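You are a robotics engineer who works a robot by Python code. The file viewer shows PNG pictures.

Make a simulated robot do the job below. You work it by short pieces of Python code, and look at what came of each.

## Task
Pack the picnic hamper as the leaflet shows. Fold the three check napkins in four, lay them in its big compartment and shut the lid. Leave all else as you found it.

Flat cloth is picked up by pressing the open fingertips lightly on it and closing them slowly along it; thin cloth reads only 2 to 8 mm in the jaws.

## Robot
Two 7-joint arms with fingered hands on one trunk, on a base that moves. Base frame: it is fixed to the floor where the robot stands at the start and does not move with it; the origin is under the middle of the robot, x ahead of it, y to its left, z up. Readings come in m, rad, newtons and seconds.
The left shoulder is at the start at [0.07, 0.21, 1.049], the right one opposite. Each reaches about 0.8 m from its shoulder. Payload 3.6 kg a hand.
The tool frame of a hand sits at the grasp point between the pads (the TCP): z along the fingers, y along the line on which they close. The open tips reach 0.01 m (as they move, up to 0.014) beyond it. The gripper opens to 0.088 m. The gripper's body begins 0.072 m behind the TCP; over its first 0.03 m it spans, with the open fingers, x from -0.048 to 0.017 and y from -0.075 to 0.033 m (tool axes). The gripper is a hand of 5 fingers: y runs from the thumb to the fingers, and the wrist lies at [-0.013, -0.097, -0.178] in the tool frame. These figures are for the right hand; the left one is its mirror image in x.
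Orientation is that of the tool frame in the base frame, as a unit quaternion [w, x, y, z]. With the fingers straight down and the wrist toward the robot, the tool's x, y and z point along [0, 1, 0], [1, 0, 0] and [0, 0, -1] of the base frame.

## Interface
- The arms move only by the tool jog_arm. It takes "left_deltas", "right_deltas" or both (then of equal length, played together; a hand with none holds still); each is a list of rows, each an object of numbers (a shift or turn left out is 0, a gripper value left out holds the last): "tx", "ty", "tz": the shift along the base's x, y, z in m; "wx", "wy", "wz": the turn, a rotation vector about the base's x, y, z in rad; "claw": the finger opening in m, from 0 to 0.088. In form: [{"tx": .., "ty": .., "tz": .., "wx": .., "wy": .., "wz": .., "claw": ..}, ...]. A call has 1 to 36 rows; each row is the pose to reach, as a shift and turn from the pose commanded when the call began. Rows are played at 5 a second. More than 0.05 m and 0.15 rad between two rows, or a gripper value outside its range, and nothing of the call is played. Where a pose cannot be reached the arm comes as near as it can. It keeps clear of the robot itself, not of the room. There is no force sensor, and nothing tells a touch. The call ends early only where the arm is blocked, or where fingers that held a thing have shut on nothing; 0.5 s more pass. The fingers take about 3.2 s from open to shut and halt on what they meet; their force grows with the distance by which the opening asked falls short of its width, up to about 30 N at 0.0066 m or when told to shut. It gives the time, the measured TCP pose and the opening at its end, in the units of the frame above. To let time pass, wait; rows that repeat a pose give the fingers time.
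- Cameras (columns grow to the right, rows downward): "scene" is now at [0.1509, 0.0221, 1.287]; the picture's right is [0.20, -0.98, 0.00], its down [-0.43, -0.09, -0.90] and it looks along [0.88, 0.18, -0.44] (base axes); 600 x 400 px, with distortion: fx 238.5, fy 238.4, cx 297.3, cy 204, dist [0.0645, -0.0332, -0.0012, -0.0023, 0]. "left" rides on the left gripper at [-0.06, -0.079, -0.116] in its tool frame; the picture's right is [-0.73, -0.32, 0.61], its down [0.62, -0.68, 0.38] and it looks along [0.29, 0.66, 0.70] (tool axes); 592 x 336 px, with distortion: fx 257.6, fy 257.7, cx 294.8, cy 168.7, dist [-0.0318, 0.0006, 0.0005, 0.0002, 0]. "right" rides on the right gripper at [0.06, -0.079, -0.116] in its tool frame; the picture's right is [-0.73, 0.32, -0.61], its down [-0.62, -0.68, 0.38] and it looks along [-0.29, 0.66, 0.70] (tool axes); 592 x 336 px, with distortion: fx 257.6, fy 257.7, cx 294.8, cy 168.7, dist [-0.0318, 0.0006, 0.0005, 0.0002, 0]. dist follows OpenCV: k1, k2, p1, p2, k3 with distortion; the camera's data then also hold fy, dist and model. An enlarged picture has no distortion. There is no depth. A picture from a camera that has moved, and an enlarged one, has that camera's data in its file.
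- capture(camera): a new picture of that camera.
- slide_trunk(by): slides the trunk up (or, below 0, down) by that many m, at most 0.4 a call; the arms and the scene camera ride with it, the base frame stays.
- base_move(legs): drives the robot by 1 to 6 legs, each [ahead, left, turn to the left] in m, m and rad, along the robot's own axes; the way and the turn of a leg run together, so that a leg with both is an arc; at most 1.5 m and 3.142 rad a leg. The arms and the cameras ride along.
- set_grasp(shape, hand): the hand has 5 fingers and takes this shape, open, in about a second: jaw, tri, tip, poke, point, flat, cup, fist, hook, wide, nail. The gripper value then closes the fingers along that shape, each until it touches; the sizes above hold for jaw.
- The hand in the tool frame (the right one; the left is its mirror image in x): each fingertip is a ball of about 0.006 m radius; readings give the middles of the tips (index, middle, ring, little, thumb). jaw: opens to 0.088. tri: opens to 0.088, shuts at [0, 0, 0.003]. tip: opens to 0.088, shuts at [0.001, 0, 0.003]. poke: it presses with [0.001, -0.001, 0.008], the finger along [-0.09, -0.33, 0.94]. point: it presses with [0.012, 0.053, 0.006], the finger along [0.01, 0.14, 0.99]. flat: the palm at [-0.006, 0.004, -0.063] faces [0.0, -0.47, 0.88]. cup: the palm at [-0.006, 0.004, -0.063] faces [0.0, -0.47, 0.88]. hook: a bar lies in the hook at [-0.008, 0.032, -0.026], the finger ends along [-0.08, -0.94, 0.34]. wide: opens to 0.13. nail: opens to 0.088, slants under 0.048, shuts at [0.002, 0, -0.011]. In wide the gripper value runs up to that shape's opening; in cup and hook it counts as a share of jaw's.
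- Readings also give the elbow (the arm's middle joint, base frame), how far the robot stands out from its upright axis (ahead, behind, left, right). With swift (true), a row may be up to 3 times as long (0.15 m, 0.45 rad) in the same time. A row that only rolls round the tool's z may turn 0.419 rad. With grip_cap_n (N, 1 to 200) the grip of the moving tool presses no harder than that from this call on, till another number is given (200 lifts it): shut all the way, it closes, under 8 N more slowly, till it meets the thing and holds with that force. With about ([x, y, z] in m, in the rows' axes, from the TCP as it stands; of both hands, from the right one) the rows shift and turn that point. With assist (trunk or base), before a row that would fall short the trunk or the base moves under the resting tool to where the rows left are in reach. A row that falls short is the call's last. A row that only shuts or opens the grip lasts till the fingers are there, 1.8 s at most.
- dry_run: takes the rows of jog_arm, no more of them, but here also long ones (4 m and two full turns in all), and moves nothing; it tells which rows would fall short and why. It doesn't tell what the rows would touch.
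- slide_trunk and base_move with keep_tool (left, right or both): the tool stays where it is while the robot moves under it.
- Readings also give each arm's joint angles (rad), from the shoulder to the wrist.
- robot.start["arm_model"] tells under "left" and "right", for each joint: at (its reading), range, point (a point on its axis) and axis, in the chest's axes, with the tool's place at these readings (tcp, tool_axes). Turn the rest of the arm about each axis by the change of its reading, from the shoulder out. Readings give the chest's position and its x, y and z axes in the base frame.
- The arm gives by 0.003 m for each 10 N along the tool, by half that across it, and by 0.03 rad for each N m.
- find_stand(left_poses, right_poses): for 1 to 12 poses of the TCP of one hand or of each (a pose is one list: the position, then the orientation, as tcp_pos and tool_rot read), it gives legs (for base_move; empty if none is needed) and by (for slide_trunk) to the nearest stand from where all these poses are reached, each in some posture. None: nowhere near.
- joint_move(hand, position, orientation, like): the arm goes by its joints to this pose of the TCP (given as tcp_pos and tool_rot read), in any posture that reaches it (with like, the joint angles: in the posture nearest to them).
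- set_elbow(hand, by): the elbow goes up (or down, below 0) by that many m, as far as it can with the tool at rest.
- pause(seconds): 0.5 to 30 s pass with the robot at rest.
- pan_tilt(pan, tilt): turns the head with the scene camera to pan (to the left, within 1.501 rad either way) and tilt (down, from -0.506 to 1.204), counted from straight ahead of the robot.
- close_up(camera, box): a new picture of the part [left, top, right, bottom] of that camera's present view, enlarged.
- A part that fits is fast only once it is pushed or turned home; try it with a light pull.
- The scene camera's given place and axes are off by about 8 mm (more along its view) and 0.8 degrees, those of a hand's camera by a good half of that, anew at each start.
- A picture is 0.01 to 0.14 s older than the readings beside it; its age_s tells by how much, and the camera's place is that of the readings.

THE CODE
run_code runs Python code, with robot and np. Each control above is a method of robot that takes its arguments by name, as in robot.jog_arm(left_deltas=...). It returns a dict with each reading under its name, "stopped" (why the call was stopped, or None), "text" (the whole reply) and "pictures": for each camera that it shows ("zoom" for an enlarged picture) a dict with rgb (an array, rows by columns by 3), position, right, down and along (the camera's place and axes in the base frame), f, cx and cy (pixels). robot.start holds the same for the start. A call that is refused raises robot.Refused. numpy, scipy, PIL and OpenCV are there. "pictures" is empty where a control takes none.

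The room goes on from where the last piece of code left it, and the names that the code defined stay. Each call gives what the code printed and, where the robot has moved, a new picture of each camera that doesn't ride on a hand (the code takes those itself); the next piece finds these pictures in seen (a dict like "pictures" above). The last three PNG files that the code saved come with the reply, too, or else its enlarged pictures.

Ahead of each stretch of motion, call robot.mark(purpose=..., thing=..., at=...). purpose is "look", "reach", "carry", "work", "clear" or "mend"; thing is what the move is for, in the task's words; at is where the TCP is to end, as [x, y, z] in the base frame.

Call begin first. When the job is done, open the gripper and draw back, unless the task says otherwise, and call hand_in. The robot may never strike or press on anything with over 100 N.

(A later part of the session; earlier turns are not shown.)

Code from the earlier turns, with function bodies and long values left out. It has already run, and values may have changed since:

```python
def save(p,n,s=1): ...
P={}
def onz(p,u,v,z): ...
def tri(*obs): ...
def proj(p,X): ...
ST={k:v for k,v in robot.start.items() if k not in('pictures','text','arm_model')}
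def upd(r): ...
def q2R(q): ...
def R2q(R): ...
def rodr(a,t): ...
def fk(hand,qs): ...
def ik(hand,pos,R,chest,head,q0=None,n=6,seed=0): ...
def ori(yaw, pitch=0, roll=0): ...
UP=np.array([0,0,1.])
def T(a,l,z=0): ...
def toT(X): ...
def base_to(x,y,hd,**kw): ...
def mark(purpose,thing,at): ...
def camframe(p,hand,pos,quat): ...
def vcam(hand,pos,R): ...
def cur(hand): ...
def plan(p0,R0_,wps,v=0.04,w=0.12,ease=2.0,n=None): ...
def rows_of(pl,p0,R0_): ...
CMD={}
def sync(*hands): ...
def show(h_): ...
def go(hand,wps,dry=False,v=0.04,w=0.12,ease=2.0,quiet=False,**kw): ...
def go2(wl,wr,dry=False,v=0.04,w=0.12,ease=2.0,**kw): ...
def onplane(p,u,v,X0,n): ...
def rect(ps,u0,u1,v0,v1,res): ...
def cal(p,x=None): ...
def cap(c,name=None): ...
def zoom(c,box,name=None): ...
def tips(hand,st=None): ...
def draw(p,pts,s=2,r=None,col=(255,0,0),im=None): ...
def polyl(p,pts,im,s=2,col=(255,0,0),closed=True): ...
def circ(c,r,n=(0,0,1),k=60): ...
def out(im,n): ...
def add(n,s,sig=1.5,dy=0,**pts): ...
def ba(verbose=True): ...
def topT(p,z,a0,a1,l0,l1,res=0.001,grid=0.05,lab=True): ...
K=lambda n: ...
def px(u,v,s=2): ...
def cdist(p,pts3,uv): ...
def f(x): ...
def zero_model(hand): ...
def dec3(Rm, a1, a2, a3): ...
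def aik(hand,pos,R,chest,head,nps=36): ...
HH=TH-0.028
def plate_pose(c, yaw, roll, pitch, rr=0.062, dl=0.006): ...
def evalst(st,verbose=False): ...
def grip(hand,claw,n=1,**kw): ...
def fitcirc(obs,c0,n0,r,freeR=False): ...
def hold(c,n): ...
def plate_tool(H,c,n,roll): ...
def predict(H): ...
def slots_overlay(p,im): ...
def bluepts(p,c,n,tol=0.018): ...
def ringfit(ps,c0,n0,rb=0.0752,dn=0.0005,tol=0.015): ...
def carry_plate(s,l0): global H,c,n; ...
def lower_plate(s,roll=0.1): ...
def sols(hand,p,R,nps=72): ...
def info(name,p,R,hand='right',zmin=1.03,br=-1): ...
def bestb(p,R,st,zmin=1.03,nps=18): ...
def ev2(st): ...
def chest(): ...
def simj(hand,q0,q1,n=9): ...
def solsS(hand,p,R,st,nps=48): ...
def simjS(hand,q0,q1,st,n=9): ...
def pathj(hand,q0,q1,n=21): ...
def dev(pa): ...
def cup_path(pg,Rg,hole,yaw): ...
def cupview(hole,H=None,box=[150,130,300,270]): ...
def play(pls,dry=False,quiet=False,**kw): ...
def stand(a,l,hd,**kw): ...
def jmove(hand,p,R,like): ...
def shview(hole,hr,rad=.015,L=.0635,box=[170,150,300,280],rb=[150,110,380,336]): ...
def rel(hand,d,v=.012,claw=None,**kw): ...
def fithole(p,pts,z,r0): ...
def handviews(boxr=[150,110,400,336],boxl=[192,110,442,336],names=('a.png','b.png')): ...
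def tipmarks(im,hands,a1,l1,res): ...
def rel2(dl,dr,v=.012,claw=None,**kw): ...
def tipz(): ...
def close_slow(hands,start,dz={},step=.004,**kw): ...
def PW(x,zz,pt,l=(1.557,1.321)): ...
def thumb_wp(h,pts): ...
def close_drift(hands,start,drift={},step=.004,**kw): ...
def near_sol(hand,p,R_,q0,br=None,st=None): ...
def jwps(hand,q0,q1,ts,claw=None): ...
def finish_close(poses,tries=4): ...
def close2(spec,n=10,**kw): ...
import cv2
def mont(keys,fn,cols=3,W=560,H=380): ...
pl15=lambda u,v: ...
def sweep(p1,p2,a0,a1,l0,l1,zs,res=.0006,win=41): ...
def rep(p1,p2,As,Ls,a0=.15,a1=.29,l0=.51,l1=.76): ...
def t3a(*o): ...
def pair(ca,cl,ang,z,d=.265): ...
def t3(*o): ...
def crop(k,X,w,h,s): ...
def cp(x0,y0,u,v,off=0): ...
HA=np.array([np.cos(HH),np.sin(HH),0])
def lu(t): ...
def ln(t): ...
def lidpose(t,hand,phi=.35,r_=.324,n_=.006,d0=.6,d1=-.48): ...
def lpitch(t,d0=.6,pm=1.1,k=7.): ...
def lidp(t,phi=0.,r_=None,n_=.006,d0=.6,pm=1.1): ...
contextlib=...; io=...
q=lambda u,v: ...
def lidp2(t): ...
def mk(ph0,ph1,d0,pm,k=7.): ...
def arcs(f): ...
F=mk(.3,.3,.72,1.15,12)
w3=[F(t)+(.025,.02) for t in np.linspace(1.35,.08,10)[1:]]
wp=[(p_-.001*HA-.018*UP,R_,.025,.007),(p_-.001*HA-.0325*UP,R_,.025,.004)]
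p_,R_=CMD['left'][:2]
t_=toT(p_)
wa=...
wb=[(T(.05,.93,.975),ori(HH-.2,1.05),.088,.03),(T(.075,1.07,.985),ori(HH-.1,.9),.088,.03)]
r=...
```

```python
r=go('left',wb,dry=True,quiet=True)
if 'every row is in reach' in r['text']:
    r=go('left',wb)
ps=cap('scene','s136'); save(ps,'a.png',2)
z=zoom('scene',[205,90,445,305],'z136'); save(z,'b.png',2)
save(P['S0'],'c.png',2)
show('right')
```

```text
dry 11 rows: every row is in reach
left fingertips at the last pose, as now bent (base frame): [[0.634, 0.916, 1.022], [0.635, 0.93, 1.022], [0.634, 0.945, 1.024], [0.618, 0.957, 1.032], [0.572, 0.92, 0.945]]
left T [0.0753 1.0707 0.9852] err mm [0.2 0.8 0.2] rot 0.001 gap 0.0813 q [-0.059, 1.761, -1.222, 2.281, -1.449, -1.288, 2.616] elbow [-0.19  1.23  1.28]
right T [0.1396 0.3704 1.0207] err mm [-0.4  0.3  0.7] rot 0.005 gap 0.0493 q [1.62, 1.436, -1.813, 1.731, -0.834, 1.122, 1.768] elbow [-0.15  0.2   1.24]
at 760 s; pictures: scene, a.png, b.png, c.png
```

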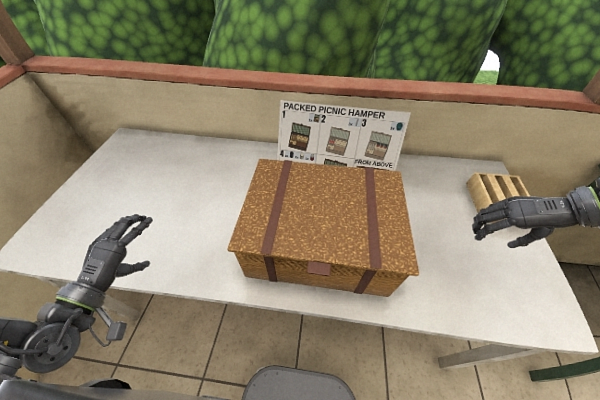

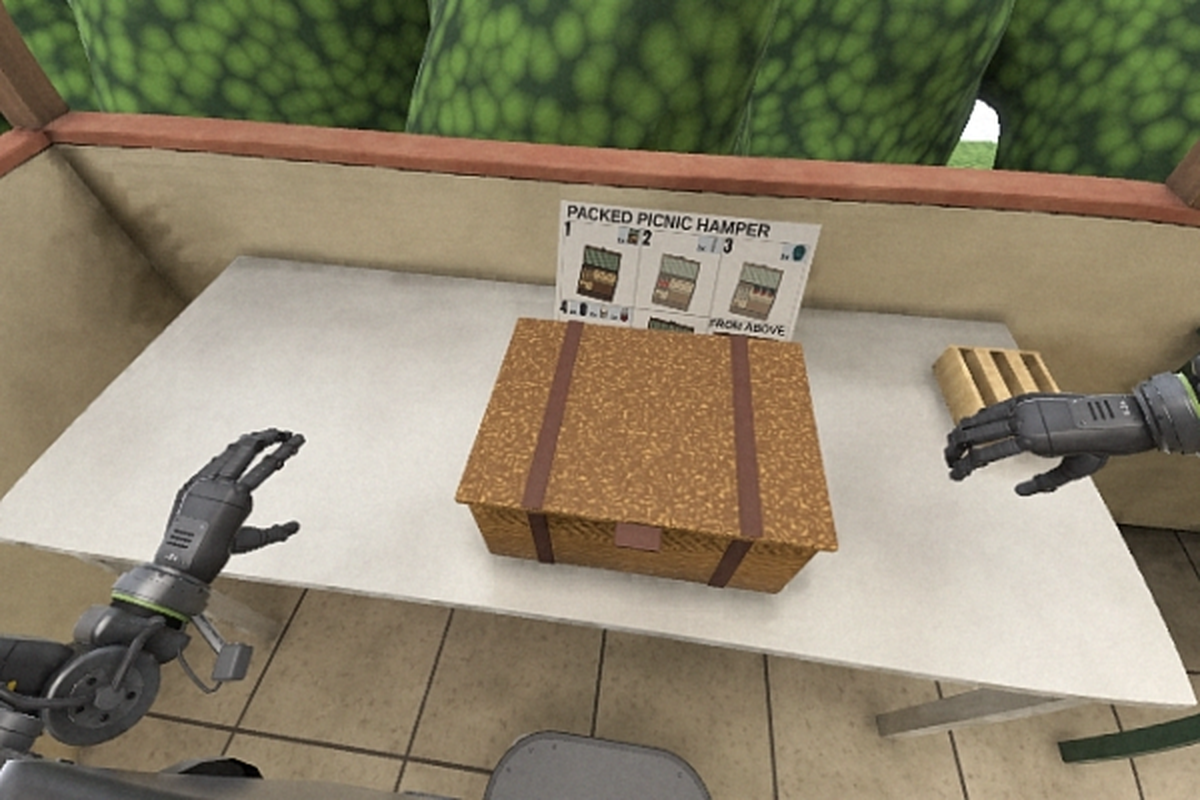

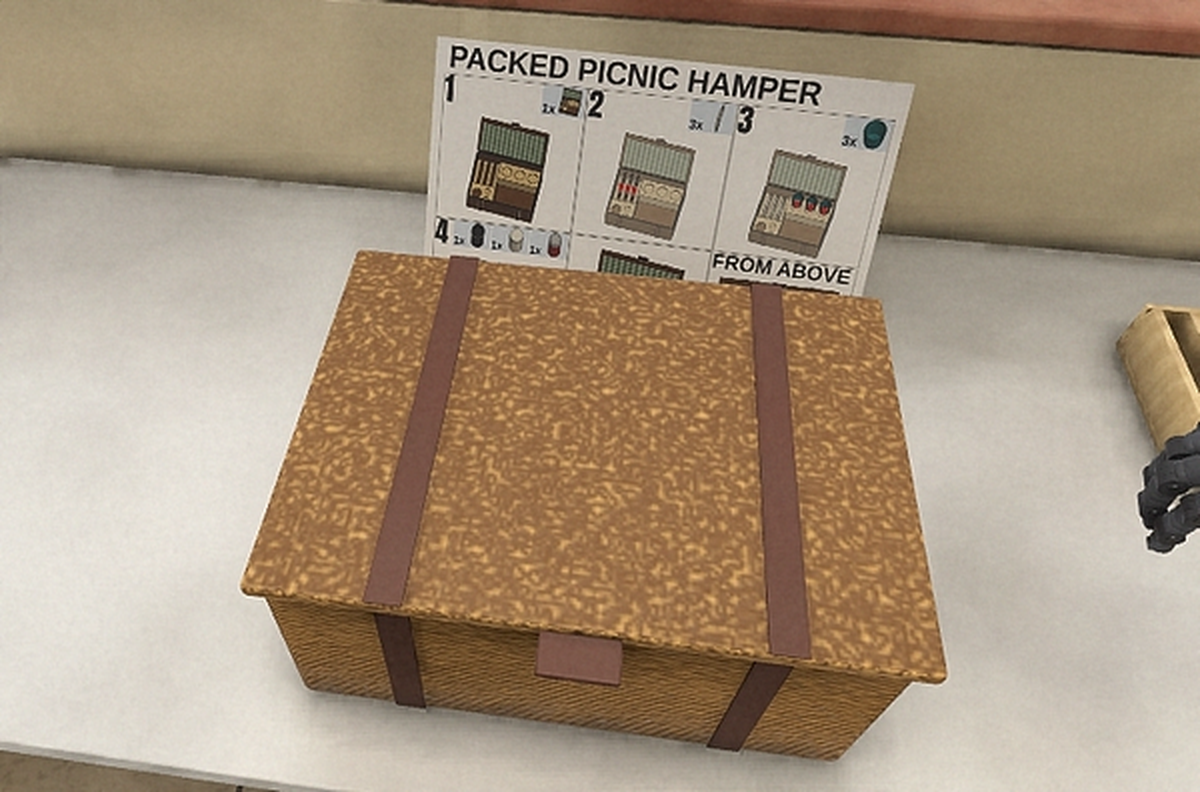

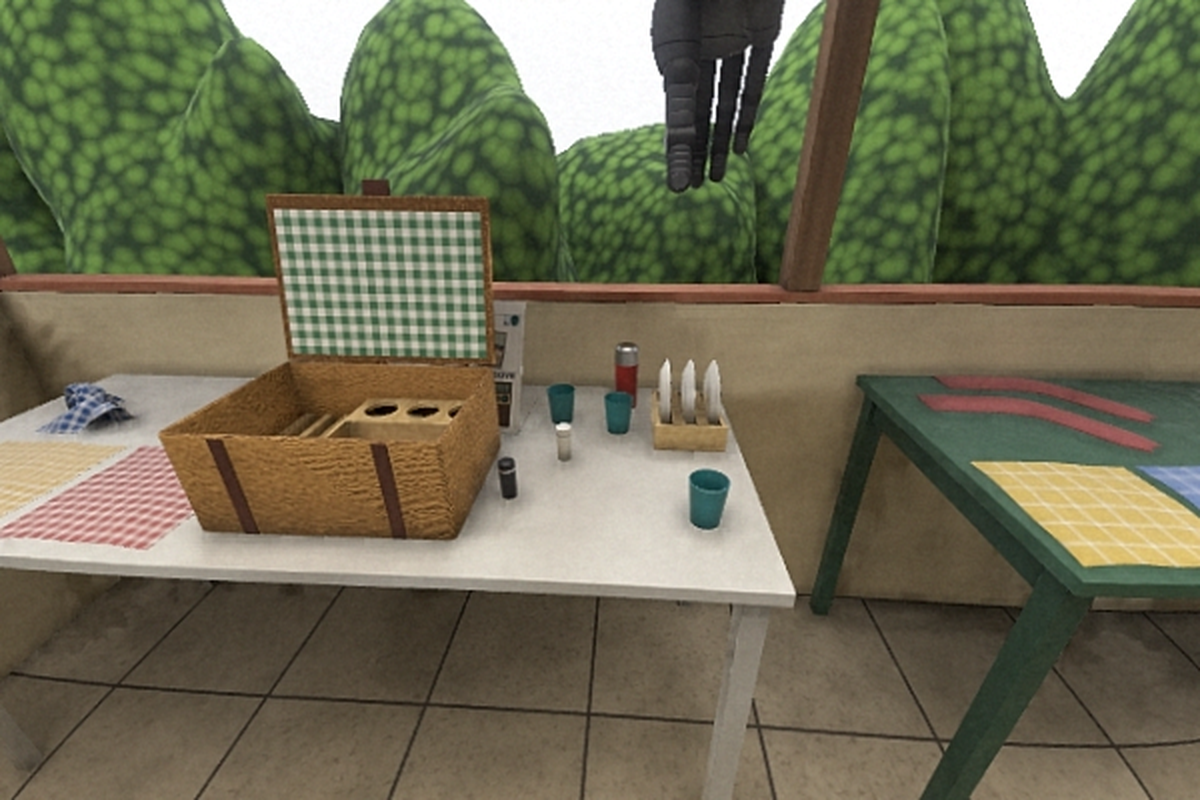

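Request:
hand_in()

```text
Handed in.
```

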